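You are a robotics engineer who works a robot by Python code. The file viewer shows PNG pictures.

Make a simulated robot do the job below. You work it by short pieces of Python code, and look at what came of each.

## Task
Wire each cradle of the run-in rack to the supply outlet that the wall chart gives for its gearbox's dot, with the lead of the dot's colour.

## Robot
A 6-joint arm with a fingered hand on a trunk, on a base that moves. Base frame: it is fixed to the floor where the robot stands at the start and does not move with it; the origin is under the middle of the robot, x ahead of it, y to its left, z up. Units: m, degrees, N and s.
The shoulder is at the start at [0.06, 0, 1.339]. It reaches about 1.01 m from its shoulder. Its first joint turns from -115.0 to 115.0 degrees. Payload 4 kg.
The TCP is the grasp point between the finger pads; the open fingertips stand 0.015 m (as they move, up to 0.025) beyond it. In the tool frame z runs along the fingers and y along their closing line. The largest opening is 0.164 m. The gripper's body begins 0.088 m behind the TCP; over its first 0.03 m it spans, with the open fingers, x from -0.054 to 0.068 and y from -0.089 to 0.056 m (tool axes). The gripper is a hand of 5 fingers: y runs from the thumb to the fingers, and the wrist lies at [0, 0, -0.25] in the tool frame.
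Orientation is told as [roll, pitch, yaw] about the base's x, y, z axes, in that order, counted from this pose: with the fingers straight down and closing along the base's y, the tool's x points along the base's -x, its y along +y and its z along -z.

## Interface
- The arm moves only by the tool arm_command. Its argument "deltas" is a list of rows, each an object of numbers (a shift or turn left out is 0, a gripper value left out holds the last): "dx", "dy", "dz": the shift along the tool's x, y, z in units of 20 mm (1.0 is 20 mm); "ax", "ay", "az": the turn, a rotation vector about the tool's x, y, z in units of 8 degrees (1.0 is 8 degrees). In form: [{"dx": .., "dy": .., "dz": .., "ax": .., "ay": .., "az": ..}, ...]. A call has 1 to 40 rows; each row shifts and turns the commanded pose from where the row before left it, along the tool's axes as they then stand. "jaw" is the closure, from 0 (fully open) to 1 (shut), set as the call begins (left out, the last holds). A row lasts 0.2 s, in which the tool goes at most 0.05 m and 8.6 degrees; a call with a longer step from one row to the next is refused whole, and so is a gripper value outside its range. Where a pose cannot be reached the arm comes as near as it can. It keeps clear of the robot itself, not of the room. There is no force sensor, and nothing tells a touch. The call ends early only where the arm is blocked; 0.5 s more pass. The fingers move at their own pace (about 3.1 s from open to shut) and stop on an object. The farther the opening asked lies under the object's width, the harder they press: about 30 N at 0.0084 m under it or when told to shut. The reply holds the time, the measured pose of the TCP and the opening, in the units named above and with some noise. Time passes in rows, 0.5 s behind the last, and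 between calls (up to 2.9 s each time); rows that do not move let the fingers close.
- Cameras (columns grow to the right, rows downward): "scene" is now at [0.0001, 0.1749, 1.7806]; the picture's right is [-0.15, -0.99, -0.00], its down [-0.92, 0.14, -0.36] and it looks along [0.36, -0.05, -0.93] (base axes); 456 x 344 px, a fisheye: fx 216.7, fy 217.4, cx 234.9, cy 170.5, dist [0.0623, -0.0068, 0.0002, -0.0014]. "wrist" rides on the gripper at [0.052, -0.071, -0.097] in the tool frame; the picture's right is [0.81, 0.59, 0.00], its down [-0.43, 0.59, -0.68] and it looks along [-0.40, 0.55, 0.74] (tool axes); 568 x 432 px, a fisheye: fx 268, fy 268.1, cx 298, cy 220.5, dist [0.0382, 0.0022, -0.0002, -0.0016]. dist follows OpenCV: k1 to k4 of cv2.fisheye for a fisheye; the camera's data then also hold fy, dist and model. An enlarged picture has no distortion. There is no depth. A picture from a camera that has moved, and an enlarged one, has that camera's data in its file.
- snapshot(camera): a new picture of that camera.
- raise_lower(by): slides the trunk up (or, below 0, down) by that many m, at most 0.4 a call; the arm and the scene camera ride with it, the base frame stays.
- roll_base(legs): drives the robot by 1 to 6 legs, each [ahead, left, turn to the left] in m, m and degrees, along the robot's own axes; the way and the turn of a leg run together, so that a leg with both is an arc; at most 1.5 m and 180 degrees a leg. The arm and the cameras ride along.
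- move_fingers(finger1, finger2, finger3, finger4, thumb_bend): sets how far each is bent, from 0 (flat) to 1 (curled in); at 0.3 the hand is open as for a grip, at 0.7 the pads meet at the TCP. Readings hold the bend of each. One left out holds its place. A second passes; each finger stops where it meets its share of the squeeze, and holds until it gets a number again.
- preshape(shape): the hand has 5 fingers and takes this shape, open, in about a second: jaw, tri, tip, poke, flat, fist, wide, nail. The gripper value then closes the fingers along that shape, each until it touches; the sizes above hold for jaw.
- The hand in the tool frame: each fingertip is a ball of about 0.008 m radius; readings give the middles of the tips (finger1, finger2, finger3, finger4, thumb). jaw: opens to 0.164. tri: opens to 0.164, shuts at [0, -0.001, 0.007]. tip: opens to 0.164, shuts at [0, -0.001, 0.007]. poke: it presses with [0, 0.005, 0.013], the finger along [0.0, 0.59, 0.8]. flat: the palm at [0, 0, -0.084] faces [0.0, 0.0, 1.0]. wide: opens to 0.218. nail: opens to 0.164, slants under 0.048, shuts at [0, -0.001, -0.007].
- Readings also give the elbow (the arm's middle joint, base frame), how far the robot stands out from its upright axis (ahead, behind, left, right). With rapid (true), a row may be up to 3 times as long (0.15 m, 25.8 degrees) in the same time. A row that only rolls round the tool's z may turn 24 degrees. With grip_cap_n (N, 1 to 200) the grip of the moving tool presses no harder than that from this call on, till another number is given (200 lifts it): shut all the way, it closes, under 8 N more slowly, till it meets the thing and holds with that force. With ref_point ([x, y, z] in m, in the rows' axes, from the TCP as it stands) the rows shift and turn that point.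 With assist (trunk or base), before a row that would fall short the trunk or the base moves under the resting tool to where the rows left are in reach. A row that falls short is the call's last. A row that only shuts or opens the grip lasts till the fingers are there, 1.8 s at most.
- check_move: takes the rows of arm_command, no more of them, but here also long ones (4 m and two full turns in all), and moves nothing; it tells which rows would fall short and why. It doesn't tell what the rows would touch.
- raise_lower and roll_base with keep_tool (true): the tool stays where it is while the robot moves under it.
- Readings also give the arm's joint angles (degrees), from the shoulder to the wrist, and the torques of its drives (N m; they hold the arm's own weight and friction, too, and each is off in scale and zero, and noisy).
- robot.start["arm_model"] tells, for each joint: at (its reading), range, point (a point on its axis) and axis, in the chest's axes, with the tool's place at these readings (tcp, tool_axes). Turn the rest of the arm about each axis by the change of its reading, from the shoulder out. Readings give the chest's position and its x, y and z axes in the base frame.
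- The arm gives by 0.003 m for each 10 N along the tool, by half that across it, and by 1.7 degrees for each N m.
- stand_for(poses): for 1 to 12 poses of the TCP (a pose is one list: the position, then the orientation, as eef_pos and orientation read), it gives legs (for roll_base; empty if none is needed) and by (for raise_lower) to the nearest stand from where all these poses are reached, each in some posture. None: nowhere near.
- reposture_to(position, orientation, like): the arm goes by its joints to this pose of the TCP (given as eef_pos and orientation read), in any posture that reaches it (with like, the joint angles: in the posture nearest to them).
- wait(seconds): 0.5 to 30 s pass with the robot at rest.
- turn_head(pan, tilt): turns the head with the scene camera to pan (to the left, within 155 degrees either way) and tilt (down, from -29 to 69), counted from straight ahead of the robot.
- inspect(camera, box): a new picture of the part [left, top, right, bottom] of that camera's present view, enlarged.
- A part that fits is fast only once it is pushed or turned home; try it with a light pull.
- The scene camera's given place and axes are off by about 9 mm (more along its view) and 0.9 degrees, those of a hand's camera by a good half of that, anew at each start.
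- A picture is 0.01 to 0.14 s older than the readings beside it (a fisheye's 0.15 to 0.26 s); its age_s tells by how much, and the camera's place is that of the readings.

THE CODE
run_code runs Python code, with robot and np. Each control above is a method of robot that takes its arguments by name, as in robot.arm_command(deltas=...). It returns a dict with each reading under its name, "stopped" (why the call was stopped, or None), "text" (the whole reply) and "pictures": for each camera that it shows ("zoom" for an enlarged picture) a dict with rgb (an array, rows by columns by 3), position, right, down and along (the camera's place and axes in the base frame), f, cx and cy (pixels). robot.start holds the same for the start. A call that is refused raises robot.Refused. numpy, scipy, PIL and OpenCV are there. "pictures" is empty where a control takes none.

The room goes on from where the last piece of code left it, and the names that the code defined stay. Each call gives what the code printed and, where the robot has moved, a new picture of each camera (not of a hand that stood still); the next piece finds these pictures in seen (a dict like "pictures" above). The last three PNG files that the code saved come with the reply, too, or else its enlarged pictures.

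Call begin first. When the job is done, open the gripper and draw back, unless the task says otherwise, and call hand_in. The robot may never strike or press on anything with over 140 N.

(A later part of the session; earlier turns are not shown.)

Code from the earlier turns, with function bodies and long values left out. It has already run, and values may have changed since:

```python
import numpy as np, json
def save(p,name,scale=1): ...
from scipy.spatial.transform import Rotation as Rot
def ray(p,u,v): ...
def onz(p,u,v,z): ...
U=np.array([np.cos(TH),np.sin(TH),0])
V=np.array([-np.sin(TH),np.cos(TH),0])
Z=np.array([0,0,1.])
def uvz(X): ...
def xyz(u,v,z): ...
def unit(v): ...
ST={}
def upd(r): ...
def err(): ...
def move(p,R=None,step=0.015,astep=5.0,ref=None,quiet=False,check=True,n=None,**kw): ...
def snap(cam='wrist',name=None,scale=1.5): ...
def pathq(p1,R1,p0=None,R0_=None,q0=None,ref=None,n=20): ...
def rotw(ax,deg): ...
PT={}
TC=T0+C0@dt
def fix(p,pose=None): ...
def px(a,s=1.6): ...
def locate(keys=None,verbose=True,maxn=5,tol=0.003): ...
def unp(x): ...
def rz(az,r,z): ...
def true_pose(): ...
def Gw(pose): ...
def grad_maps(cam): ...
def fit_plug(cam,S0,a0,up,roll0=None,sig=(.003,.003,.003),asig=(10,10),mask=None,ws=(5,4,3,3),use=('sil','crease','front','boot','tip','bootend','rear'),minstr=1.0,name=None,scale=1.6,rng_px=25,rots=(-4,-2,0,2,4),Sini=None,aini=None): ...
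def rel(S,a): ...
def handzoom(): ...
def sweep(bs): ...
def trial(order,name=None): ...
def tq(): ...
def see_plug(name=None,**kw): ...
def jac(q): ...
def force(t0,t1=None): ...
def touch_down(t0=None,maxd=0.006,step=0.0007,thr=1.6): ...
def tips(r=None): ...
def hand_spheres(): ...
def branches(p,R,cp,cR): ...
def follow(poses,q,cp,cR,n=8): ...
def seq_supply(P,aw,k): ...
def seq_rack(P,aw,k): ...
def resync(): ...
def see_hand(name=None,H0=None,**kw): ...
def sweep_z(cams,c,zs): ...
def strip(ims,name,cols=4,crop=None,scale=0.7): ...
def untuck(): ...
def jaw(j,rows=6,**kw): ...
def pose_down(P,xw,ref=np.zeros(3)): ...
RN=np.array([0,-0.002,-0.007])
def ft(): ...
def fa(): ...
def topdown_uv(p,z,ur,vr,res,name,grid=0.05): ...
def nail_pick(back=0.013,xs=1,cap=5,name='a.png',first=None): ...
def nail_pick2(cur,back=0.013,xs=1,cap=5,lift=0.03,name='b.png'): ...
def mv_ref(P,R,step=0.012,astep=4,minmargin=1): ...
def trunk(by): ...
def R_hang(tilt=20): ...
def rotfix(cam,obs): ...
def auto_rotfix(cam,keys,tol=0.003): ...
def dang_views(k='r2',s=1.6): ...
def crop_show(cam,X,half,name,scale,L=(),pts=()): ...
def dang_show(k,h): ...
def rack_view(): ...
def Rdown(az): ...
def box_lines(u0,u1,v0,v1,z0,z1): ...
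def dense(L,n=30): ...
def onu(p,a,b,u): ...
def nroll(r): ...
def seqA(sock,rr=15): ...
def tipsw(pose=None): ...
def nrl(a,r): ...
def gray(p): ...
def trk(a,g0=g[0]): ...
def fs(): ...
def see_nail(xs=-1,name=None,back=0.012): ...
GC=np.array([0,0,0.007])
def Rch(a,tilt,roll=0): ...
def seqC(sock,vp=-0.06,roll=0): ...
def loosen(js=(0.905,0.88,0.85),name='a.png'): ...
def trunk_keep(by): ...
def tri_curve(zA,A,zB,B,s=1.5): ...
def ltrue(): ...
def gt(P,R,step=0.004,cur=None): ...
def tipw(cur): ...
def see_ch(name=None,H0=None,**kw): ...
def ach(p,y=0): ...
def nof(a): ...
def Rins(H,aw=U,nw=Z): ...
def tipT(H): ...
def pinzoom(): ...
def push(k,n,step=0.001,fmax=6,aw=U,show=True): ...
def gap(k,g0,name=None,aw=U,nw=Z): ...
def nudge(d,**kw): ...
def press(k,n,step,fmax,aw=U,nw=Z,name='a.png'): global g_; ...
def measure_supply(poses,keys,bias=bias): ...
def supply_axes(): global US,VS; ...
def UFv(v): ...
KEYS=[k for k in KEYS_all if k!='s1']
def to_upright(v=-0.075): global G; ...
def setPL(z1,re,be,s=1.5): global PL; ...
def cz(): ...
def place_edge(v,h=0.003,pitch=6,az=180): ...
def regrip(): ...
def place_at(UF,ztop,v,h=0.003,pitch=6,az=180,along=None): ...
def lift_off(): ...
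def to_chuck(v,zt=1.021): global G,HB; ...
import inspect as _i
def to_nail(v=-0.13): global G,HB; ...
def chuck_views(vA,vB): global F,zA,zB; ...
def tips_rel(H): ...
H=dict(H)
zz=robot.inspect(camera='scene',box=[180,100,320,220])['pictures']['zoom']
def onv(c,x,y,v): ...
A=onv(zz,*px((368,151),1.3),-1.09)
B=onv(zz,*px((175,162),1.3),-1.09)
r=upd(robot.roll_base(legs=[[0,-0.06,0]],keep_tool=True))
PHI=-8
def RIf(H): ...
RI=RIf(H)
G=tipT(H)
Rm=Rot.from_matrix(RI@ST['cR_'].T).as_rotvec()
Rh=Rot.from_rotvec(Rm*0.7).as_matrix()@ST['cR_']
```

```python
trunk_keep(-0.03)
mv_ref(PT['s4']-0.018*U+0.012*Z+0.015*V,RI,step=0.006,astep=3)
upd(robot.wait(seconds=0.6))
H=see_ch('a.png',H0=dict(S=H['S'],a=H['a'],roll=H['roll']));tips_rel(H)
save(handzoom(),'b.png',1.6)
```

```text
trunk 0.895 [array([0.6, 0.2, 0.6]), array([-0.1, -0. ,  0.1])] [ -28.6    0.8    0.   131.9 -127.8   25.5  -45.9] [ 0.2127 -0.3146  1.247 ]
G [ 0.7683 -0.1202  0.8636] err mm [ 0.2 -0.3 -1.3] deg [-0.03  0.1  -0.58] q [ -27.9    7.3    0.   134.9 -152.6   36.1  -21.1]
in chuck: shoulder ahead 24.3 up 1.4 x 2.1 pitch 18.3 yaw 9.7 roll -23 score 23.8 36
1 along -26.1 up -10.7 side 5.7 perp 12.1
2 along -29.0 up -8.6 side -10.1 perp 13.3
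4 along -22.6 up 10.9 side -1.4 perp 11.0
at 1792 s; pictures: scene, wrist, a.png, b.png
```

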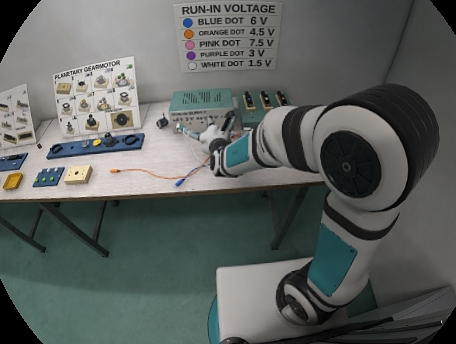

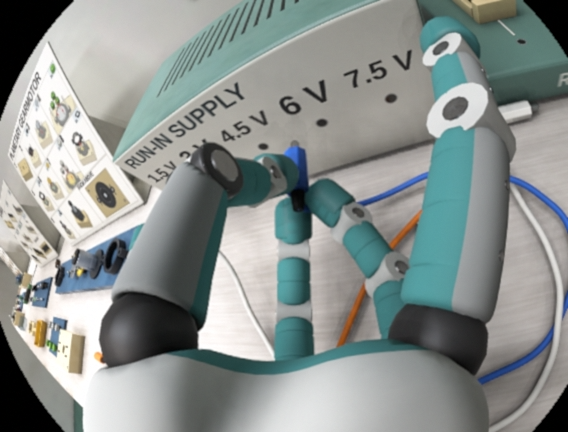

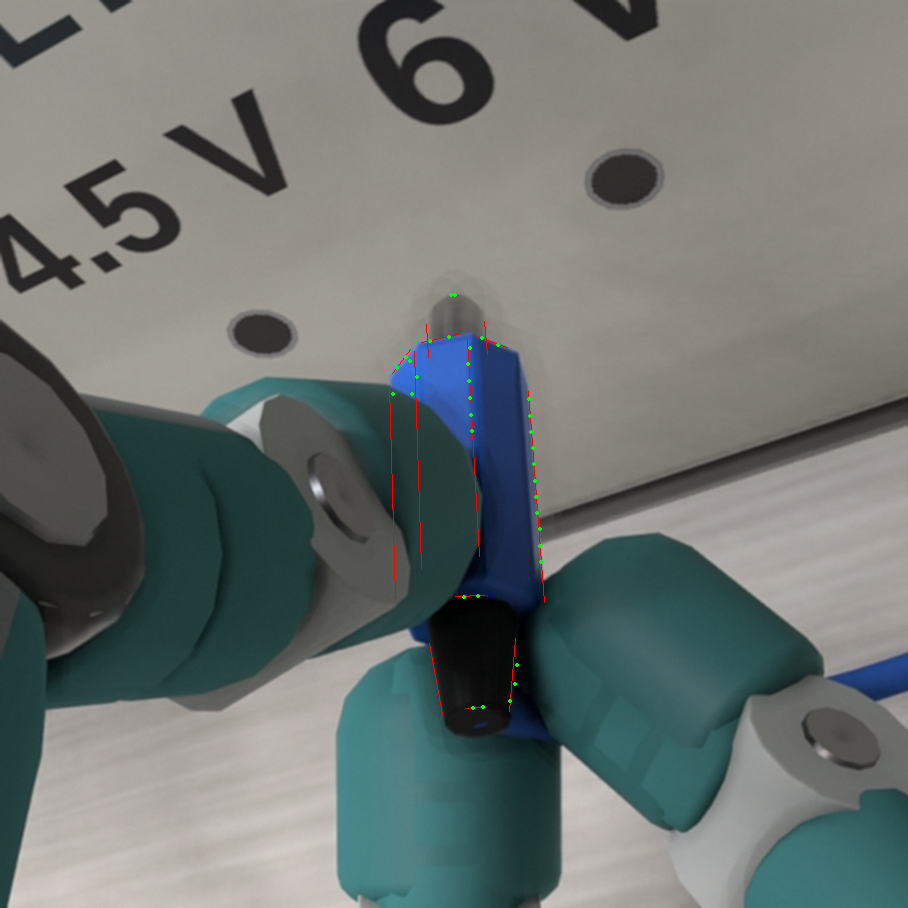

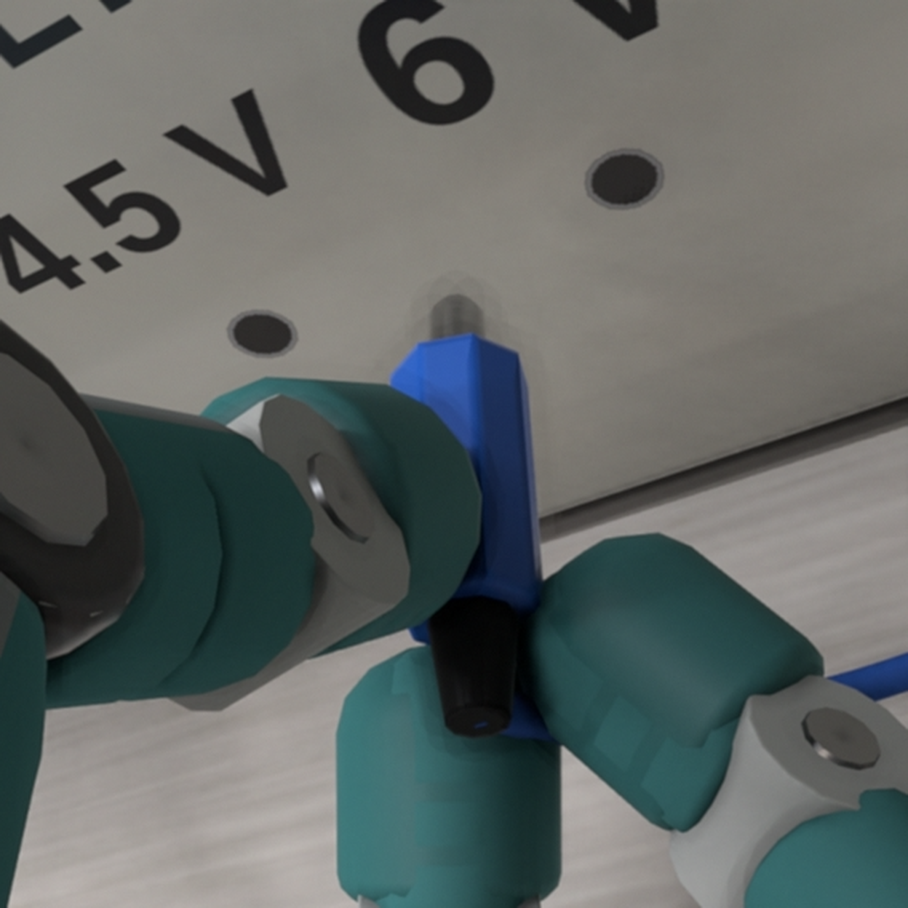

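```python
H['S']=H['S']+0.0008*unit(H['S']-TC)
G=tipT(H);RI=RIf(H)
rayw=RI@unit(G-TC);print(uvz(rayw),uvz(RI[:,2]))
cur=gt(PT['s4']-0.012*rayw,RI,step=0.005)
cur=gt(PT['s4']-0.006*rayw,RI,step=0.002,cur=cur)
print([(uvz(cur[0]+cur[1]@np.array(f))*1000).round(1) for f in ST['r']['fingertips']],ST['q'])
pc=locate()
save(pinzoom(),'a.png',1.3)
```

```text
[ 0.6941  0.3276 -0.641 ] [ 0.9368  0.1264 -0.3262]
ring [ 777.3 -138.   861. ] want [ 777.7 -138.4  860.7]
ring [ 782.1 -136.8  856.4] want [ 781.9 -136.4  856.8]
[array([ 769.7, -221.8,  892.7]), array([ 746.1, -143.9,  847.2]), array([ 743.4, -128. ,  847. ]), array([740. , -41. , 876.5]), array([ 749.8, -133.9,  867.6])] [ -26.9    9.1    0.   133.2 -148.8   36.4  -24.7]
locate ['s5', 'r1'] corr mm [-0.22 -1.13  0.21] deg [-0.045 -0.004  0.021] res 0.8
at 1796 s; pictures: scene, wrist, a.png
```

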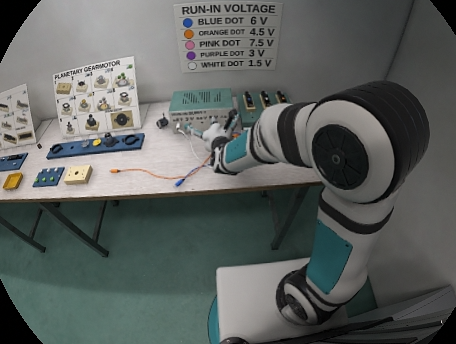

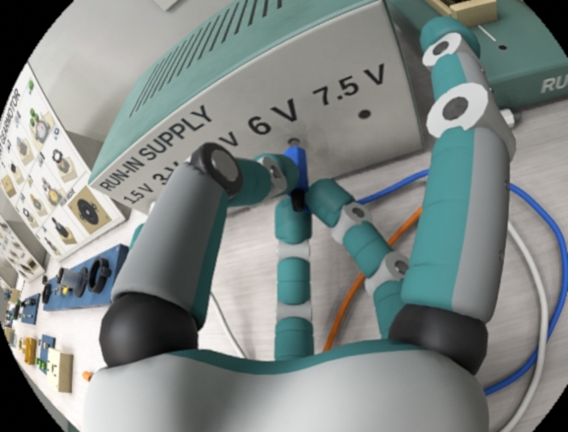

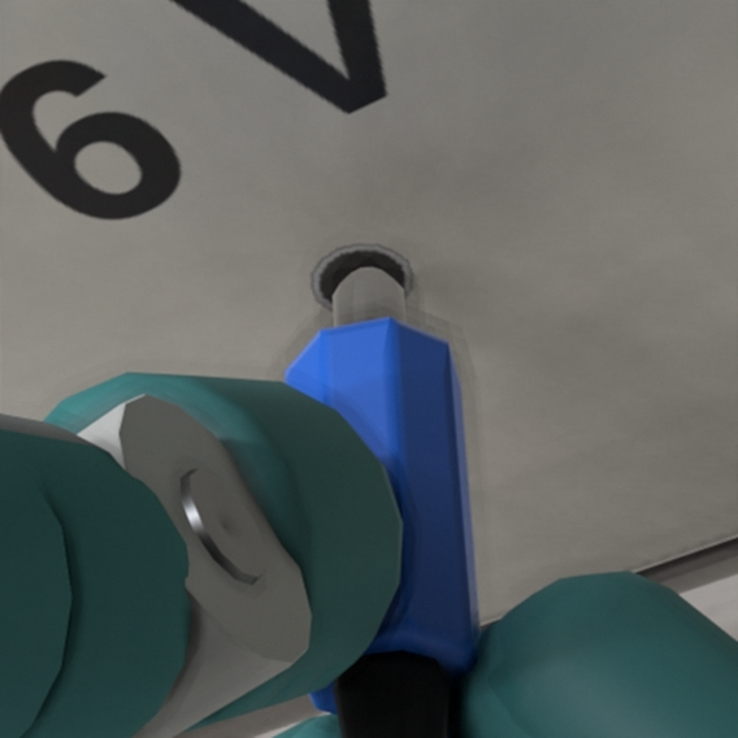

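```python
cur=gt(PT['s4']-0.002*rayw+0.0002*V,RI,step=0.002,cur=pc['tool'])
t0=tq()
ims=[pinzoom()]
nudge(0.002*rayw);cur=ltrue();print((uvz(Gw(cur)-PT['s4'])*1000).round(1),force(t0).round(1));ims.append(pinzoom())
strip(ims,'b.png',cols=2,scale=1)
cur=push('s4',5,step=0.001,fmax=4,aw=US)
```

```text
ring [ 784.9 -135.   853.8] want [ 784.7 -134.9  854.2]
[ 0.5  0.3 -0.5] [-0.5  0.2 -0.2]
tip-socket [ 0.5  0.3 -0.5] F [-1.3  0.   0.3] op 0.0107
tip-socket [ 1.6  1.  -0.5] F [-1.2  0.  -0.2] op 0.0102
tip-socket [ 1.7  0.9 -0.7] F [-4.  -0.3  0.6] op 0.0101
tip-socket [ 2.7  0.9 -1.2] F [-5.  -0.2  1.3] op 0.0092
at 1800 s; pictures: scene, wrist, b.png, a.png
```

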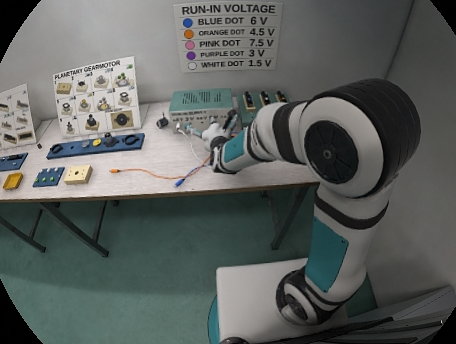

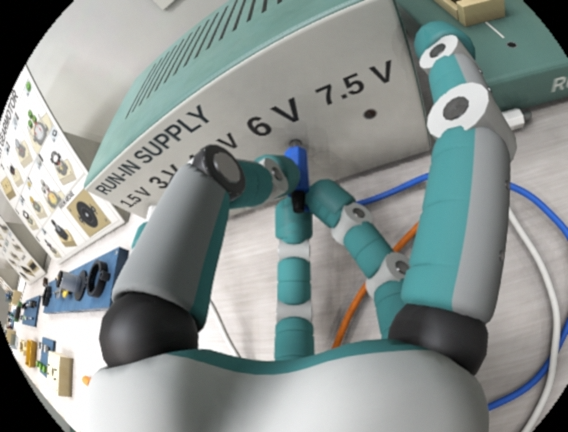

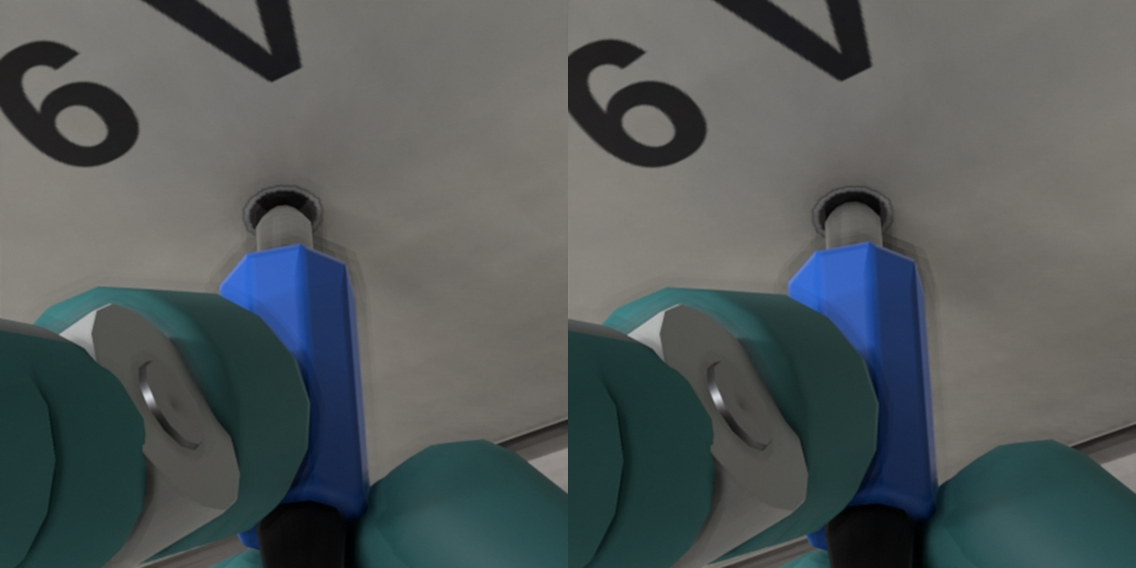

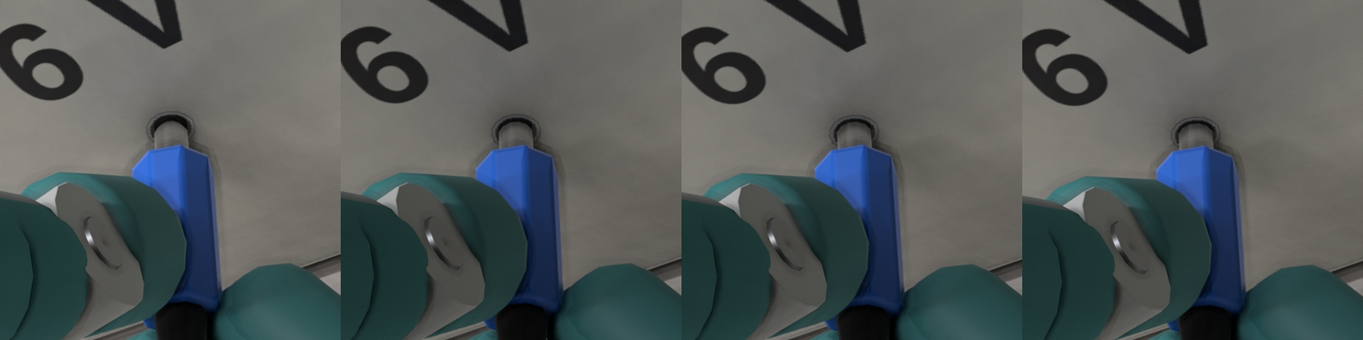

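```python
ims=[]
def st(k='s4'):
    cur=ltrue();print((uvz(Gw(cur)-PT[k])*1000).round(1),force(t0).round(1),ST['r']['opening']);ims.append(pinzoom());return cur
nudge(-0.0015*US);st()
nudge(0.0012*Z-0.0007*V);st()
nudge(0.001*US);st()
nudge(0.001*US);st()
strip(ims,'a.png',cols=4,scale=0.7)
g_=gap('s4',0.007,name='b.png',aw=US)
```

```text
[ 3.   0.7 -0.7] [-2.8  0.1  1.1] 0.0091
[2.2 0.2 0.5] [-3.   0.3  1.2] 0.0091
[ 2.4 -0.2  0.4] [-3.2  0.3  0.4] 0.0091
[2.5 0.5 1. ] [-3.5  0.1  0.3] 0.009
gap 6.76 [-6.8  0.2  0.1] [ 0.9994 -0.0315  0.0145] 32.2 54
at 1802 s; pictures: scene, wrist, a.png, b.png
```

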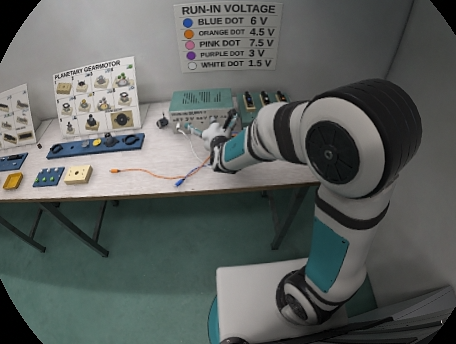

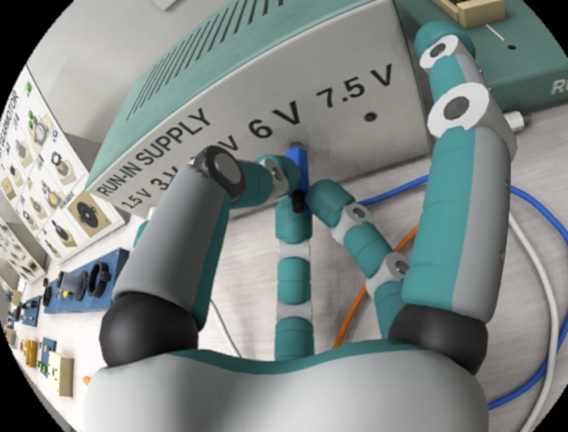

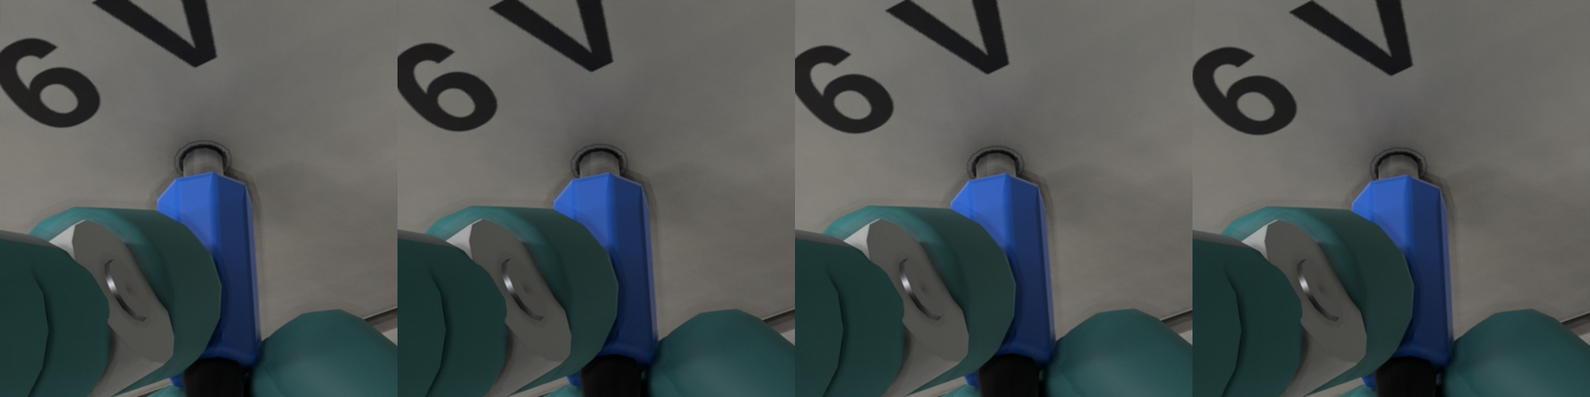

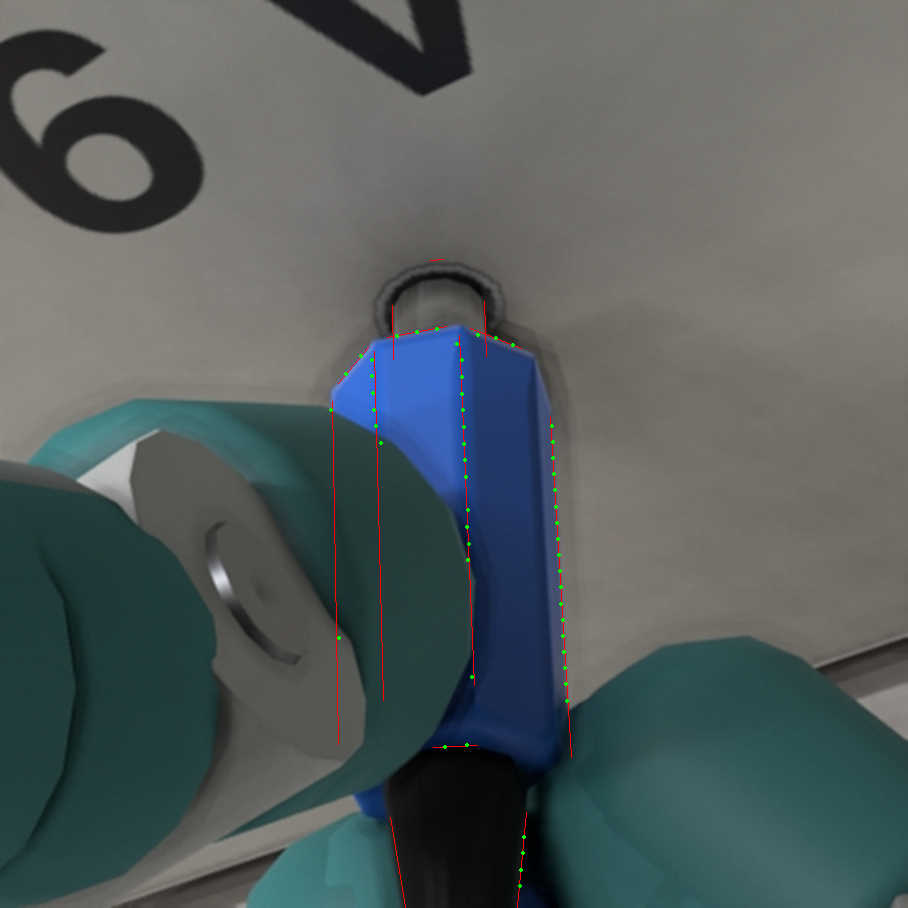

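```python
press('s4',6,0.001,9,aw=US)
```

```text
hand [ 3.8 -0.   0.4] F [-7.2 -0.1  1.1] 0.009 gap 6.09 [-6.1 -0.1 -0.1] [ 0.9999 -0.0115  0.0074] 33.5 53
hand [ 4.2 -0.1  0.4] F [-6.9  0.1  0.8] 0.009 gap 5.74 [-5.7 -0.2 -0.1] [ 0.9999 -0.0105  0.0064] 32.2 51
hand [ 3.8 -0.2  1.1] F [-7.6  0.4  0.5] 0.009 gap 5.59 [-5.6 -0.  -0. ] [ 0.9998 -0.0122  0.0144] 32.0 52
hand [ 4.5 -0.3  1. ] F [-8.8  0.3  0.8] 0.009 gap 5.11 [-5.1 -0.1 -0. ] [ 0.9998 -0.013   0.0116] 31.8 50
hand [ 5.9 -0.3 -0.1] F [-9.7  0.5  0.6] 0.0092 gap 4.81 [-4.8 -0.4 -0.2] [ 1.     -0.0023  0.0019] 33.2 52
[[89, -29, 5], [9, 9, 7], [-7, 8, 6], [-89, -29, 5], [0, -11, 5]]
at 1804 s; pictures: scene, wrist, a.png
```

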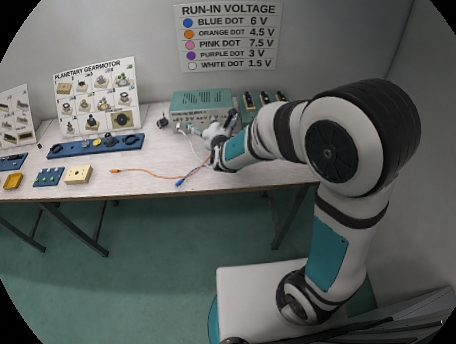

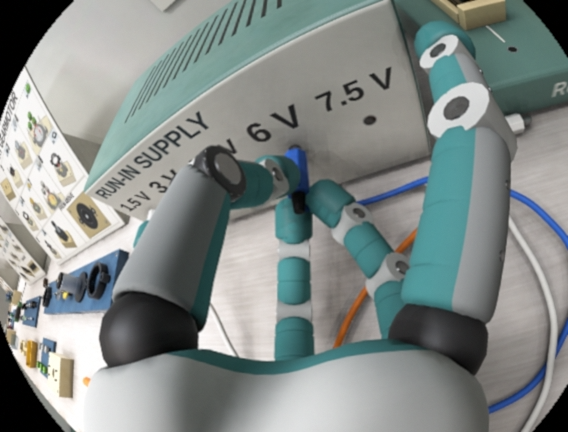

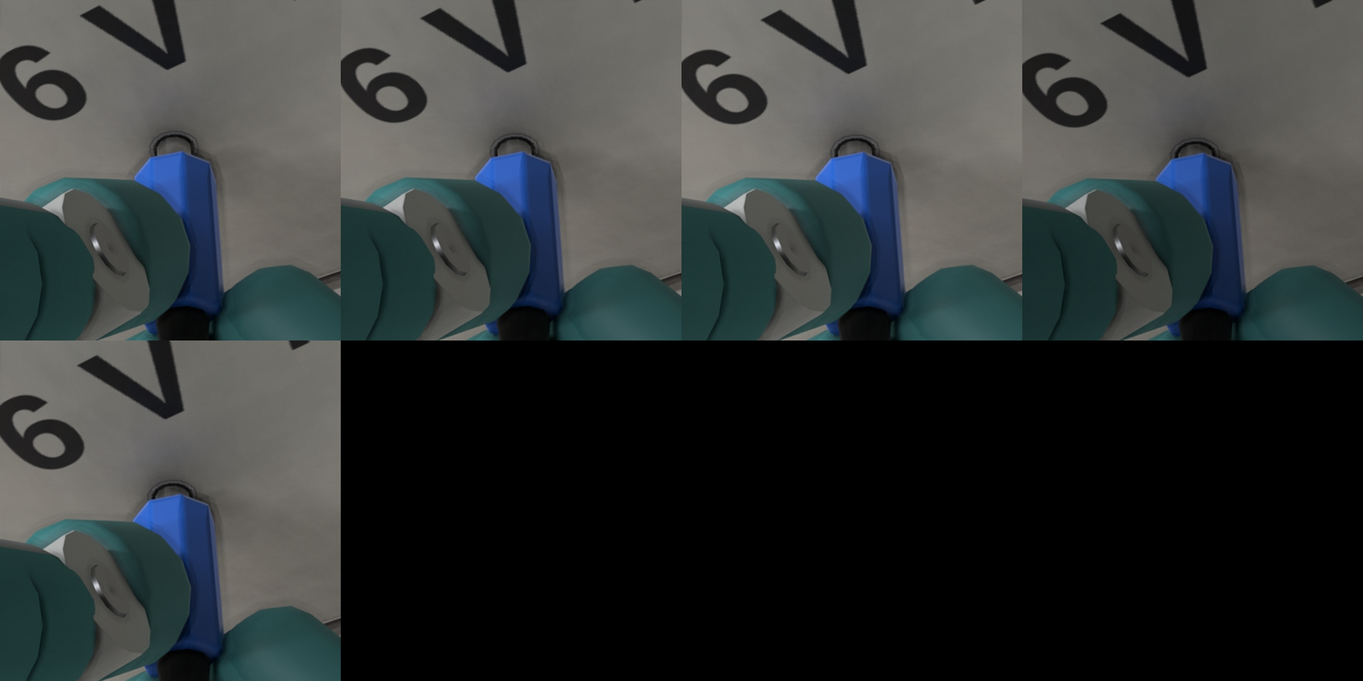

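```python
jaw(1.0,2,grip_cap_n=11)
press('s4',8,0.001,14.5,aw=US)
```

```text
hand [ 6.5 -0.5 -0.1] F [-10.5   0.6   0.4] 0.0097 gap 4.35 [-4.3 -0.1 -0.1] [0.9999 0.0061 0.0155] 33.3 59
hand [ 6.5 -0.6  0. ] F [-12.1   0.6   0.7] 0.0098 gap 4.25 [-4.3 -0.  -0.1] [0.9996 0.0076 0.0267] 34.5 60
hand [ 6.7 -0.7  0.3] F [-11.9   1.2   0.4] 0.0098 gap 3.89 [-3.9 -0.2 -0.1] [0.9993 0.0022 0.0386] 32.2 50
hand [ 9.1 -0.1  0.1] F [-10.6   0.4   0.8] 0.0098 gap 1.80 [-1.8  0.  -0. ] [ 0.9997 -0.0072  0.023 ] 34.9 61
hand [10.2 -0.3  0.3] F [-11.4  -0.    1.5] 0.0098 gap 0.53 [-0.5 -0.2 -0.1] [ 0.9995 -0.0113  0.0281] 32.3 50
hand [10.7 -0.3  0.3] F [-11.4   0.3   1.3] 0.0098 gap 0.03 [-0.  0. -0.] [ 0.9995 -0.0031  0.0304] 35.2 61
[[89, -29, 5], [8, 10, 7], [-7, 8, 6], [-89, -29, 5], [0, -10, 5]]
at 1807 s; pictures: scene, wrist, a.png
```

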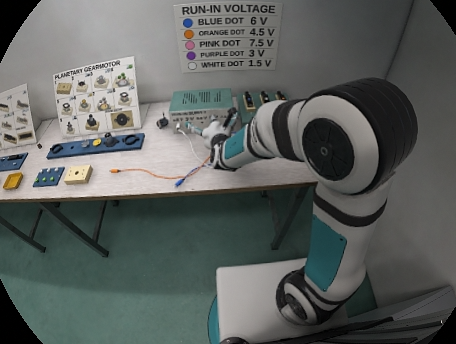

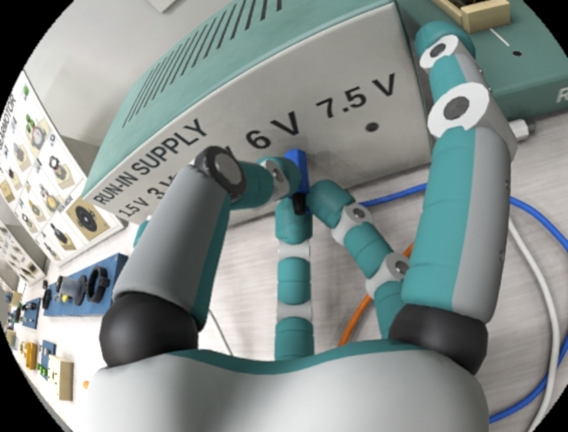

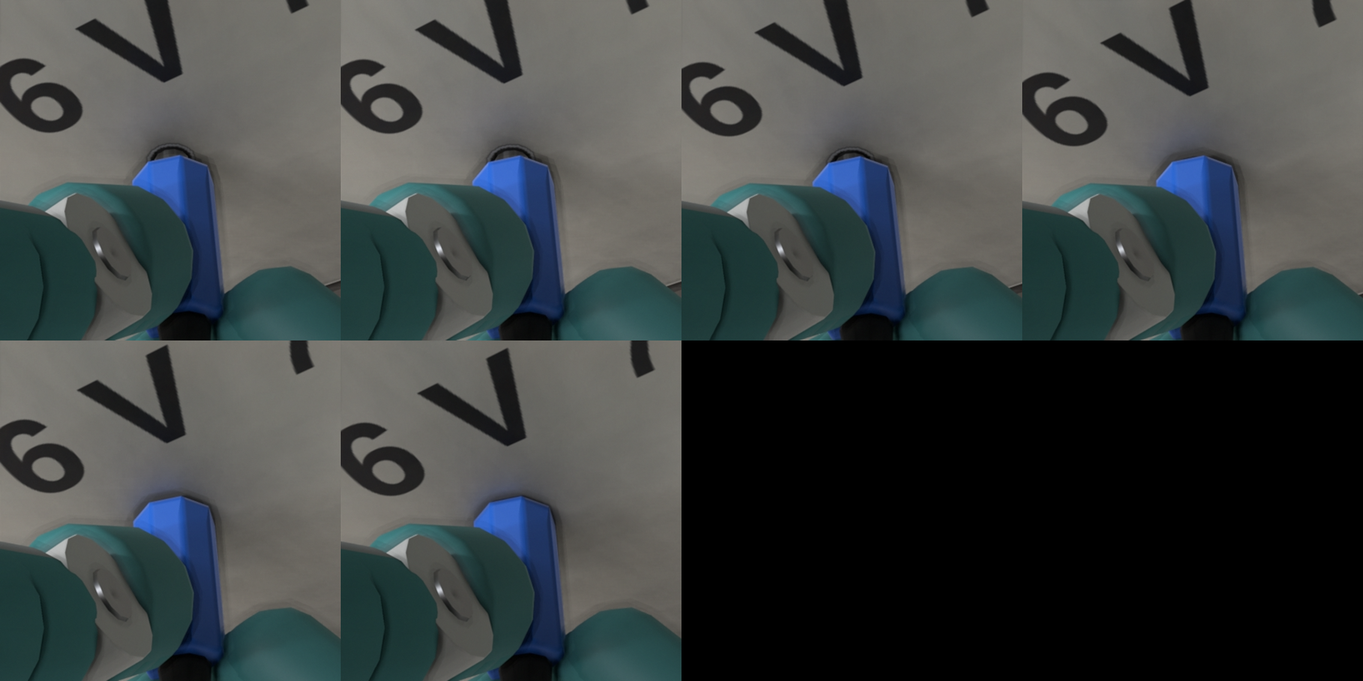

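```python
for i in range(4):
    nudge(0.001*US);F_=force(t0);print(F_.round(1),end=' ');g_=gap('s4',g_,aw=US)
    if -F_[0]>14.5: break
print('unload')
for i in range(12):
    nudge(-0.0016*US);F_=force(t0);print(F_.round(1),ST['r']['opening'],end=' ');g_=gap('s4',g_,aw=US)
    if F_[0]>2.0 or g_>0.0005: break
save(pinzoom(),'a.png',1.3)
```

```text
[-10.8   1.    0.5] gap 0.06 [-0.1  0.1  0. ] [0.9997 0.0006 0.0238] 32.1 57
[-15.6   0.8   1.5] gap -0.13 [0.1 0.2 0.1] [ 0.9996 -0.0011  0.0278] 31.4 58
unload
[-8.3  1.6 -0.4] 0.0101 gap -0.26 [0.3 0.3 0.1] [ 0.9997 -0.0079  0.0246] 35.2 56
[-6.2  1.4 -0.4] 0.0101 gap -0.24 [0.2 0.3 0.1] [ 0.9998 -0.0013  0.021 ] 31.6 55
[-7.1  1.5  0.9] 0.01 gap -0.23 [0.2 0.2 0.1] [0.9998 0.0022 0.0176] 30.2 55
[-1.5  1.2 -0.4] 0.01 gap -0.20 [0.2 0.  0. ] [1.     0.0075 0.0065] 34.2 55
[2.4 0.9 0.5] 0.0094 gap -0.28 [0.3 0.1 0. ] [0.9999 0.0126 0.0038] 31.0 56
at 1810 s; pictures: scene, wrist, a.png
```

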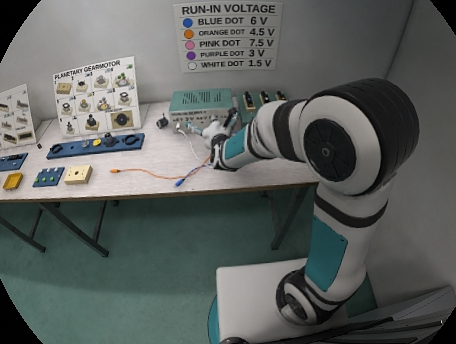

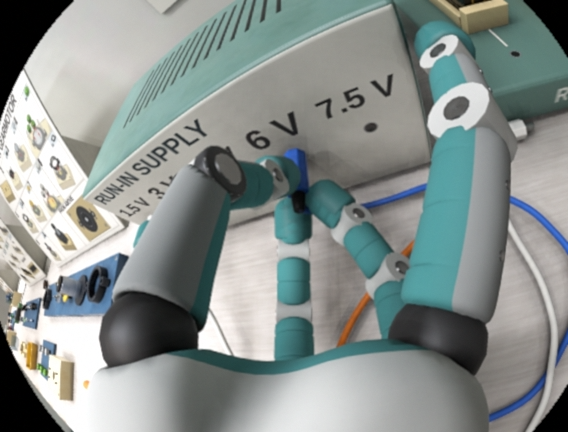

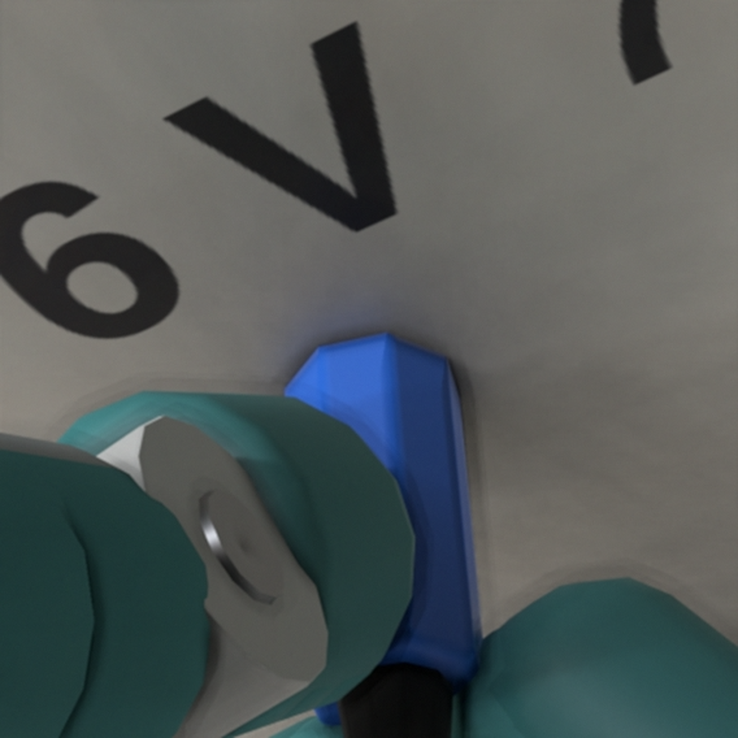

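```python
nudge(0.0012*US)
jaw(0.77,6,grip_cap_n=200);resync();G=GC.copy()
ims=[handzoom()]
move(ST['cp_']-0.016*U+0.002*Z,step=0.004,quiet=True);ims.append(handzoom())
move(ST['cp_']-0.010*U+0.012*Z,step=0.004,quiet=True);ims.append(handzoom())
print(ST['q'])
strip(ims,'a.png')
KEYS.remove('s4')
```

```text
[ -27.8    6.4    0.   134.6 -146.8   35.6  -26. ]
at 1815 s; pictures: scene, wrist, a.png
```

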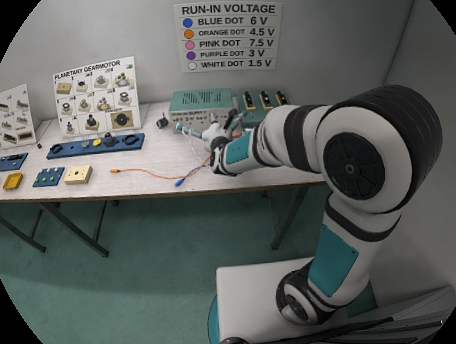

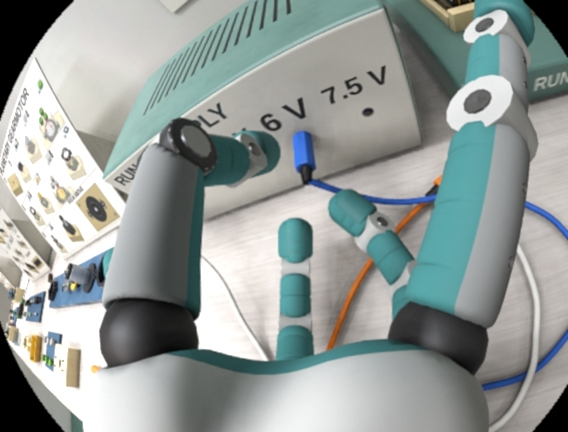

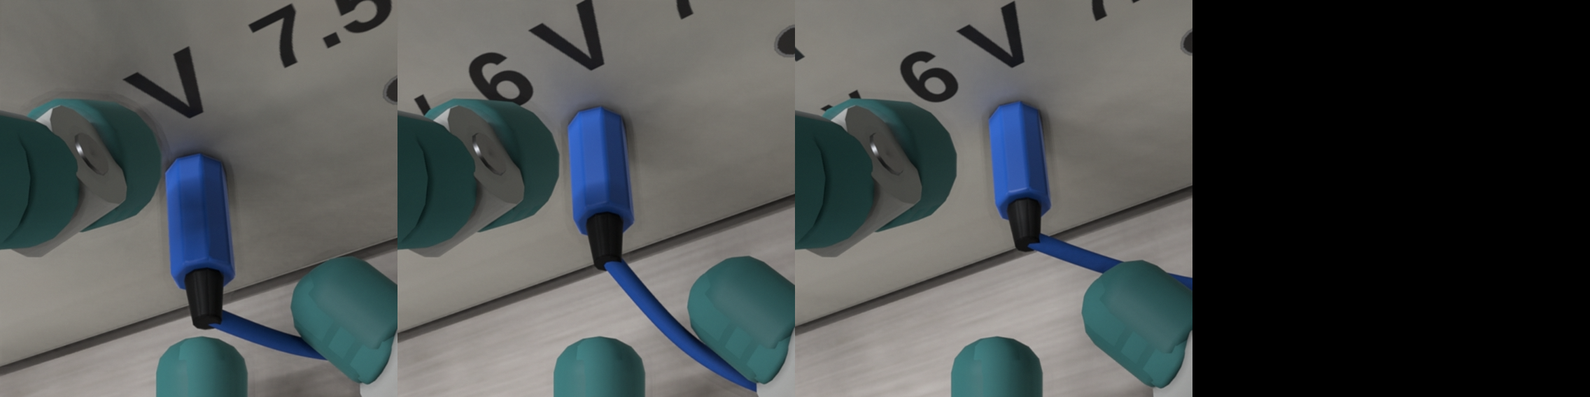

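```python
mv_ref(Gw(true_pose())+0.05*Z-0.003*U,ST['cR_'],step=0.01)
trunk_keep(0.13)
to_upright(-0.10)
upd(robot.turn_head(pan=-5,tilt=50))
mv_ref(xyz(0.70,0.12,1.05),Rdown(180),step=0.02)
s=snap('scene');z=robot.inspect(camera='scene',box=[120,110,320,270])['pictures']['zoom'];save(z,'a.png',1.8)
```

```text
G [ 0.7346 -0.1306  0.9149] err mm [ 1.5  1.6 -0.6] deg [-0.09 -0.02  0.  ] q [ -28.2    0.     0.   133.1 -138.5   29.3  -35.5]
trunk 1.02 [array([ 2.4, -0.3, -0.9]), array([ 0., -0.,  0.])] [ -28.2   18.2    0.   135.6 -153.6   46.8  -16.6] [ 0.3043 -0.2633  1.3435]
G [ 0.7188 -0.0991  0.9989] err mm [-1.2  0.9 -1.1] deg [-0.19  0.07  0.2 ] q [ -33.     5.1    0.   117.9  -54.7   27.7 -104.4]
trunk 1.174 [array([-0.2,  1.4, -1.1]), array([-0.2,  0.1,  0.1])] [ -32.9   21.3    0.   123.2 -101.4   22.8  -53.5] [ 0.3099 -0.2424  1.4904]
G [ 0.7202 -0.0999  1.0005] err mm [0.2 0.1 0.5] deg [ 0.19 -0.07 -0.3 ] q [-23.4  34.    0.   88.7   0.1  57.  -66.8]
G [0.7028 0.1198 1.0504] err mm [ 2.8 -0.2  0.4] deg [ 0.09 -0.03 -0.2 ] q [-40.9  49.    0.   56.    0.   74.9 -49.2]
at 1832 s; pictures: scene, wrist, a.png
```

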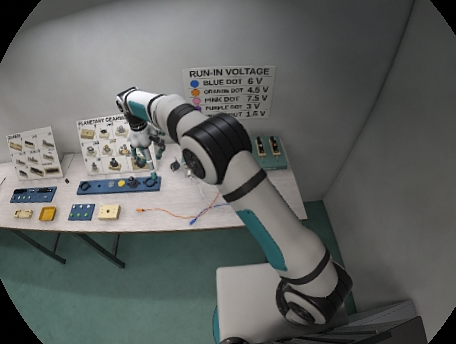

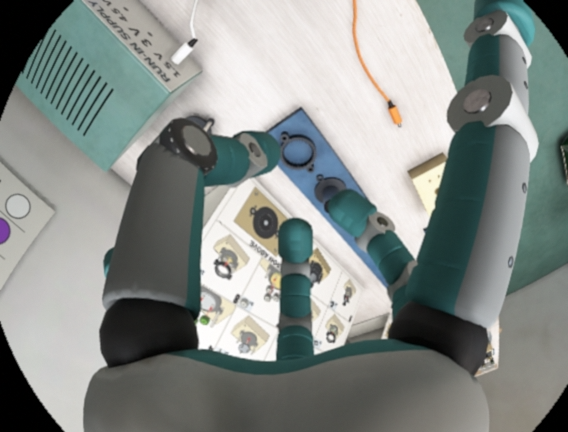

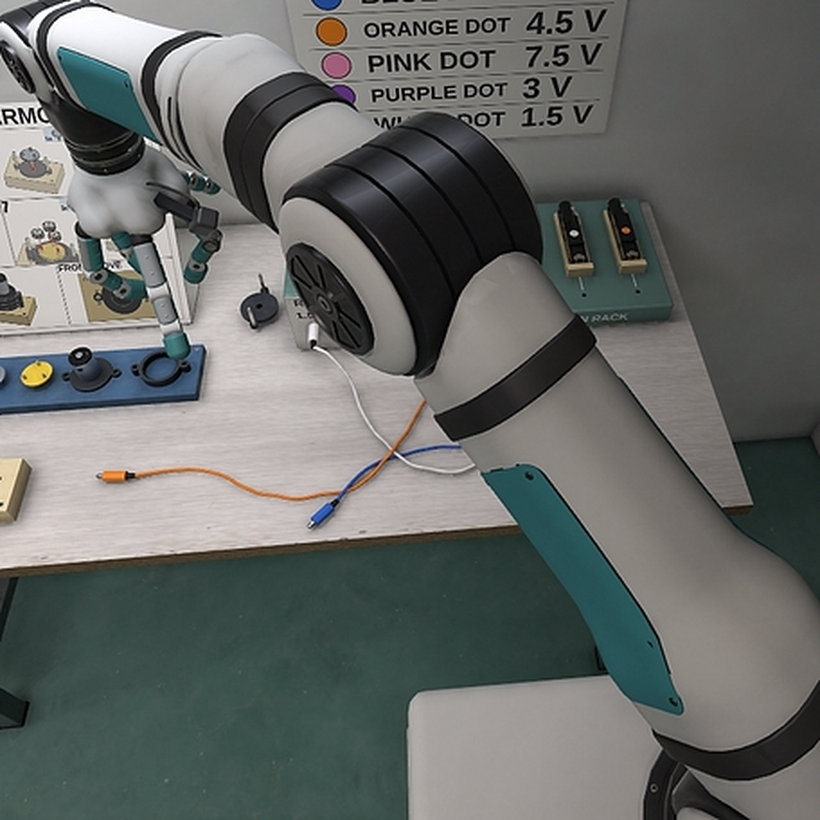

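```python
upd(robot.preshape(shape='nail'));jaw(0.85,14,grip_cap_n=200);G=RN.copy();HB=[240,140,360,260]
mv_ref(xyz(0.66,0.06,1.0),Rdown(180),step=0.02);upd(robot.wait(seconds=0.5))
pc=fix(snap());topdown_uv(pc,0.804,(0.50,0.82),(-0.32,0.28),0.0005,'b.png')
mv_ref(xyz(0.70,-0.45,1.05),Rdown(180),step=0.025)
s=snap('scene');z=robot.inspect(camera='scene',box=[130,120,300,240])['pictures']['zoom'];save(z,'a.png',2)
```

```text
G [0.6598 0.0597 1.0008] err mm [-0.2 -0.3  0.8] deg [ 0.19 -0.07 -0.2 ] q [-39.4  39.9   0.   81.1   0.1  58.7 -50.8]
G [ 0.7012 -0.4515  1.0512] err mm [ 1.2 -1.5  1.2] deg [ 0.19 -0.07 -0.2 ] q [  12.1   23.5    0.    99.4    0.2   56.9 -102.4]
at 1846 s; pictures: scene, wrist, b.png, a.png
```

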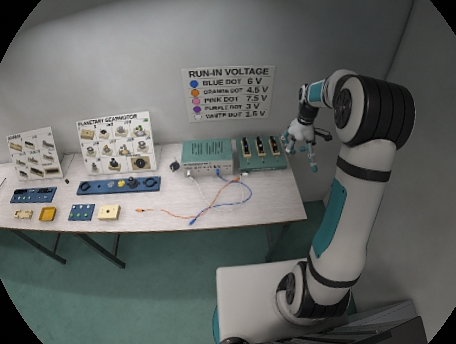

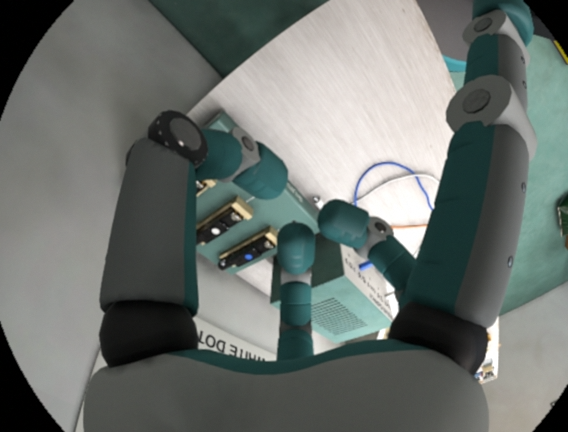

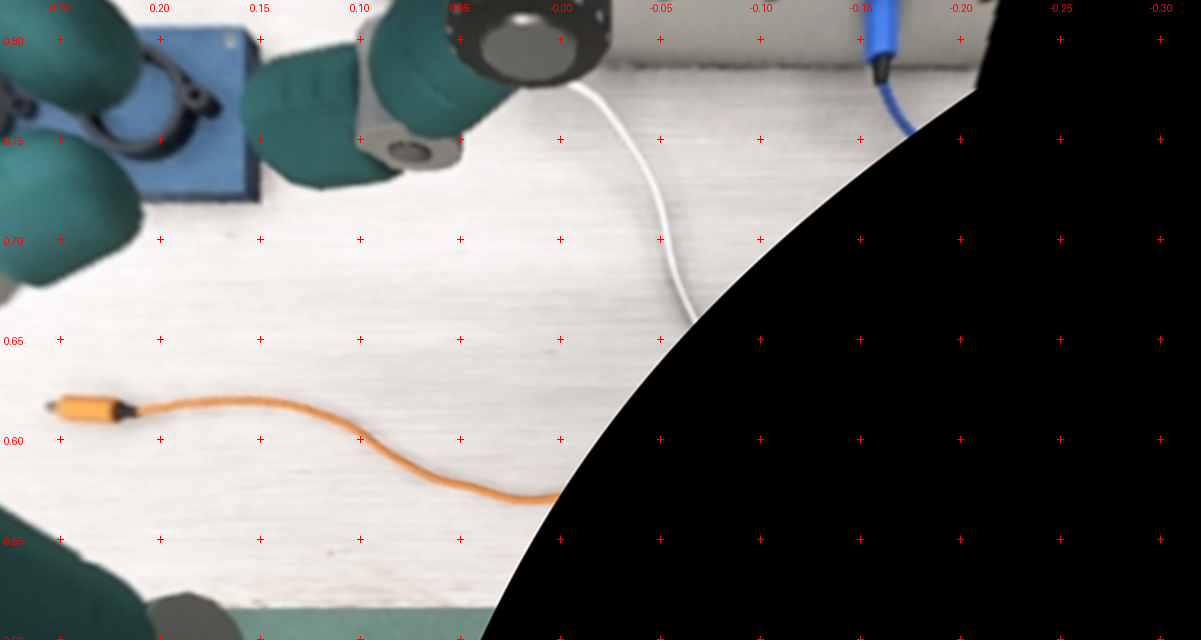

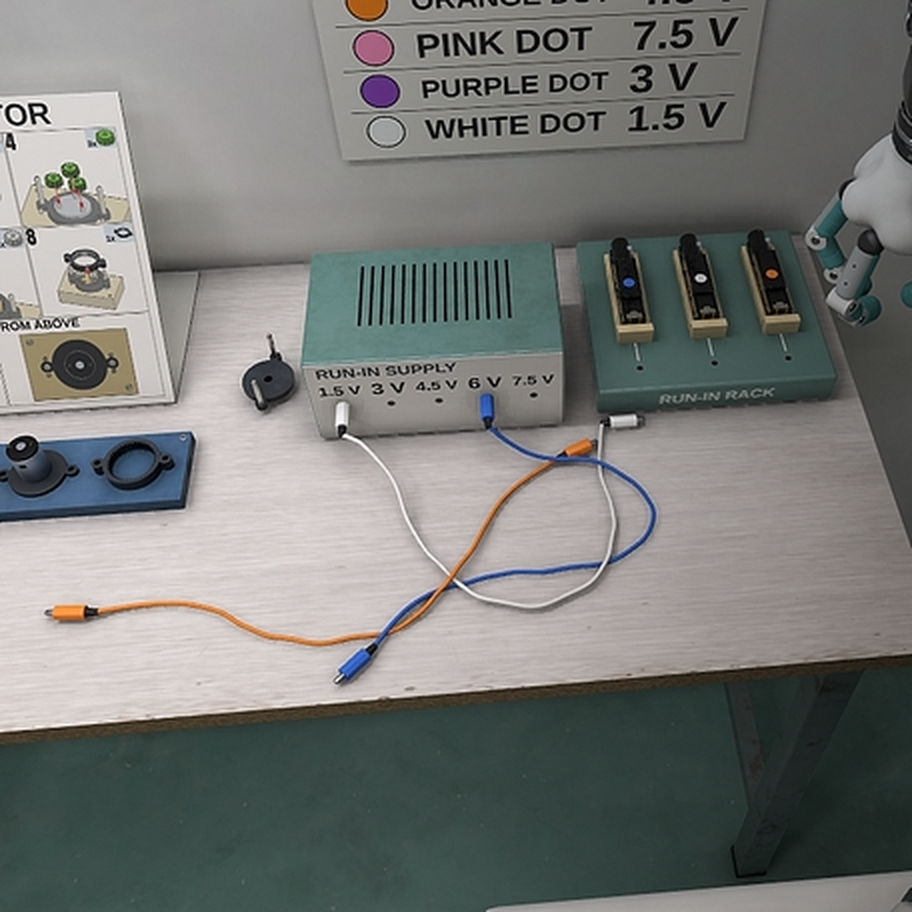

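```python
zs=robot.inspect(camera='scene',box=[70,160,220,250])['pictures']['zoom']
topdown_uv(zs,0.804,(0.50,0.82),(-0.05,0.5),0.0005,'a.png')
zs2=robot.inspect(camera='scene',box=[170,150,290,240])['pictures']['zoom']
topdown_uv(zs2,0.804,(0.50,0.85),(-0.45,0.1),0.0005,'b.png')
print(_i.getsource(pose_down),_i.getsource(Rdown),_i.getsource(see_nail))
```

```text
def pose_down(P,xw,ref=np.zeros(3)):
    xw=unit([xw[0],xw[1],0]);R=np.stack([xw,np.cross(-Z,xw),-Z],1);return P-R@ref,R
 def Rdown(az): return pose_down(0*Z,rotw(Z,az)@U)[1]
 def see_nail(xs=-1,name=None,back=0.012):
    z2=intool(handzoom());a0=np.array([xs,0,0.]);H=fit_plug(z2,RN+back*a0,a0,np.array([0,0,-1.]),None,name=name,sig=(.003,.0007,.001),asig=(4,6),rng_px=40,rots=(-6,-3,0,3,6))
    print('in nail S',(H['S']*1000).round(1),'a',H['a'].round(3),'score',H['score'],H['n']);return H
at 1846 s; pictures: a.png, b.png
```

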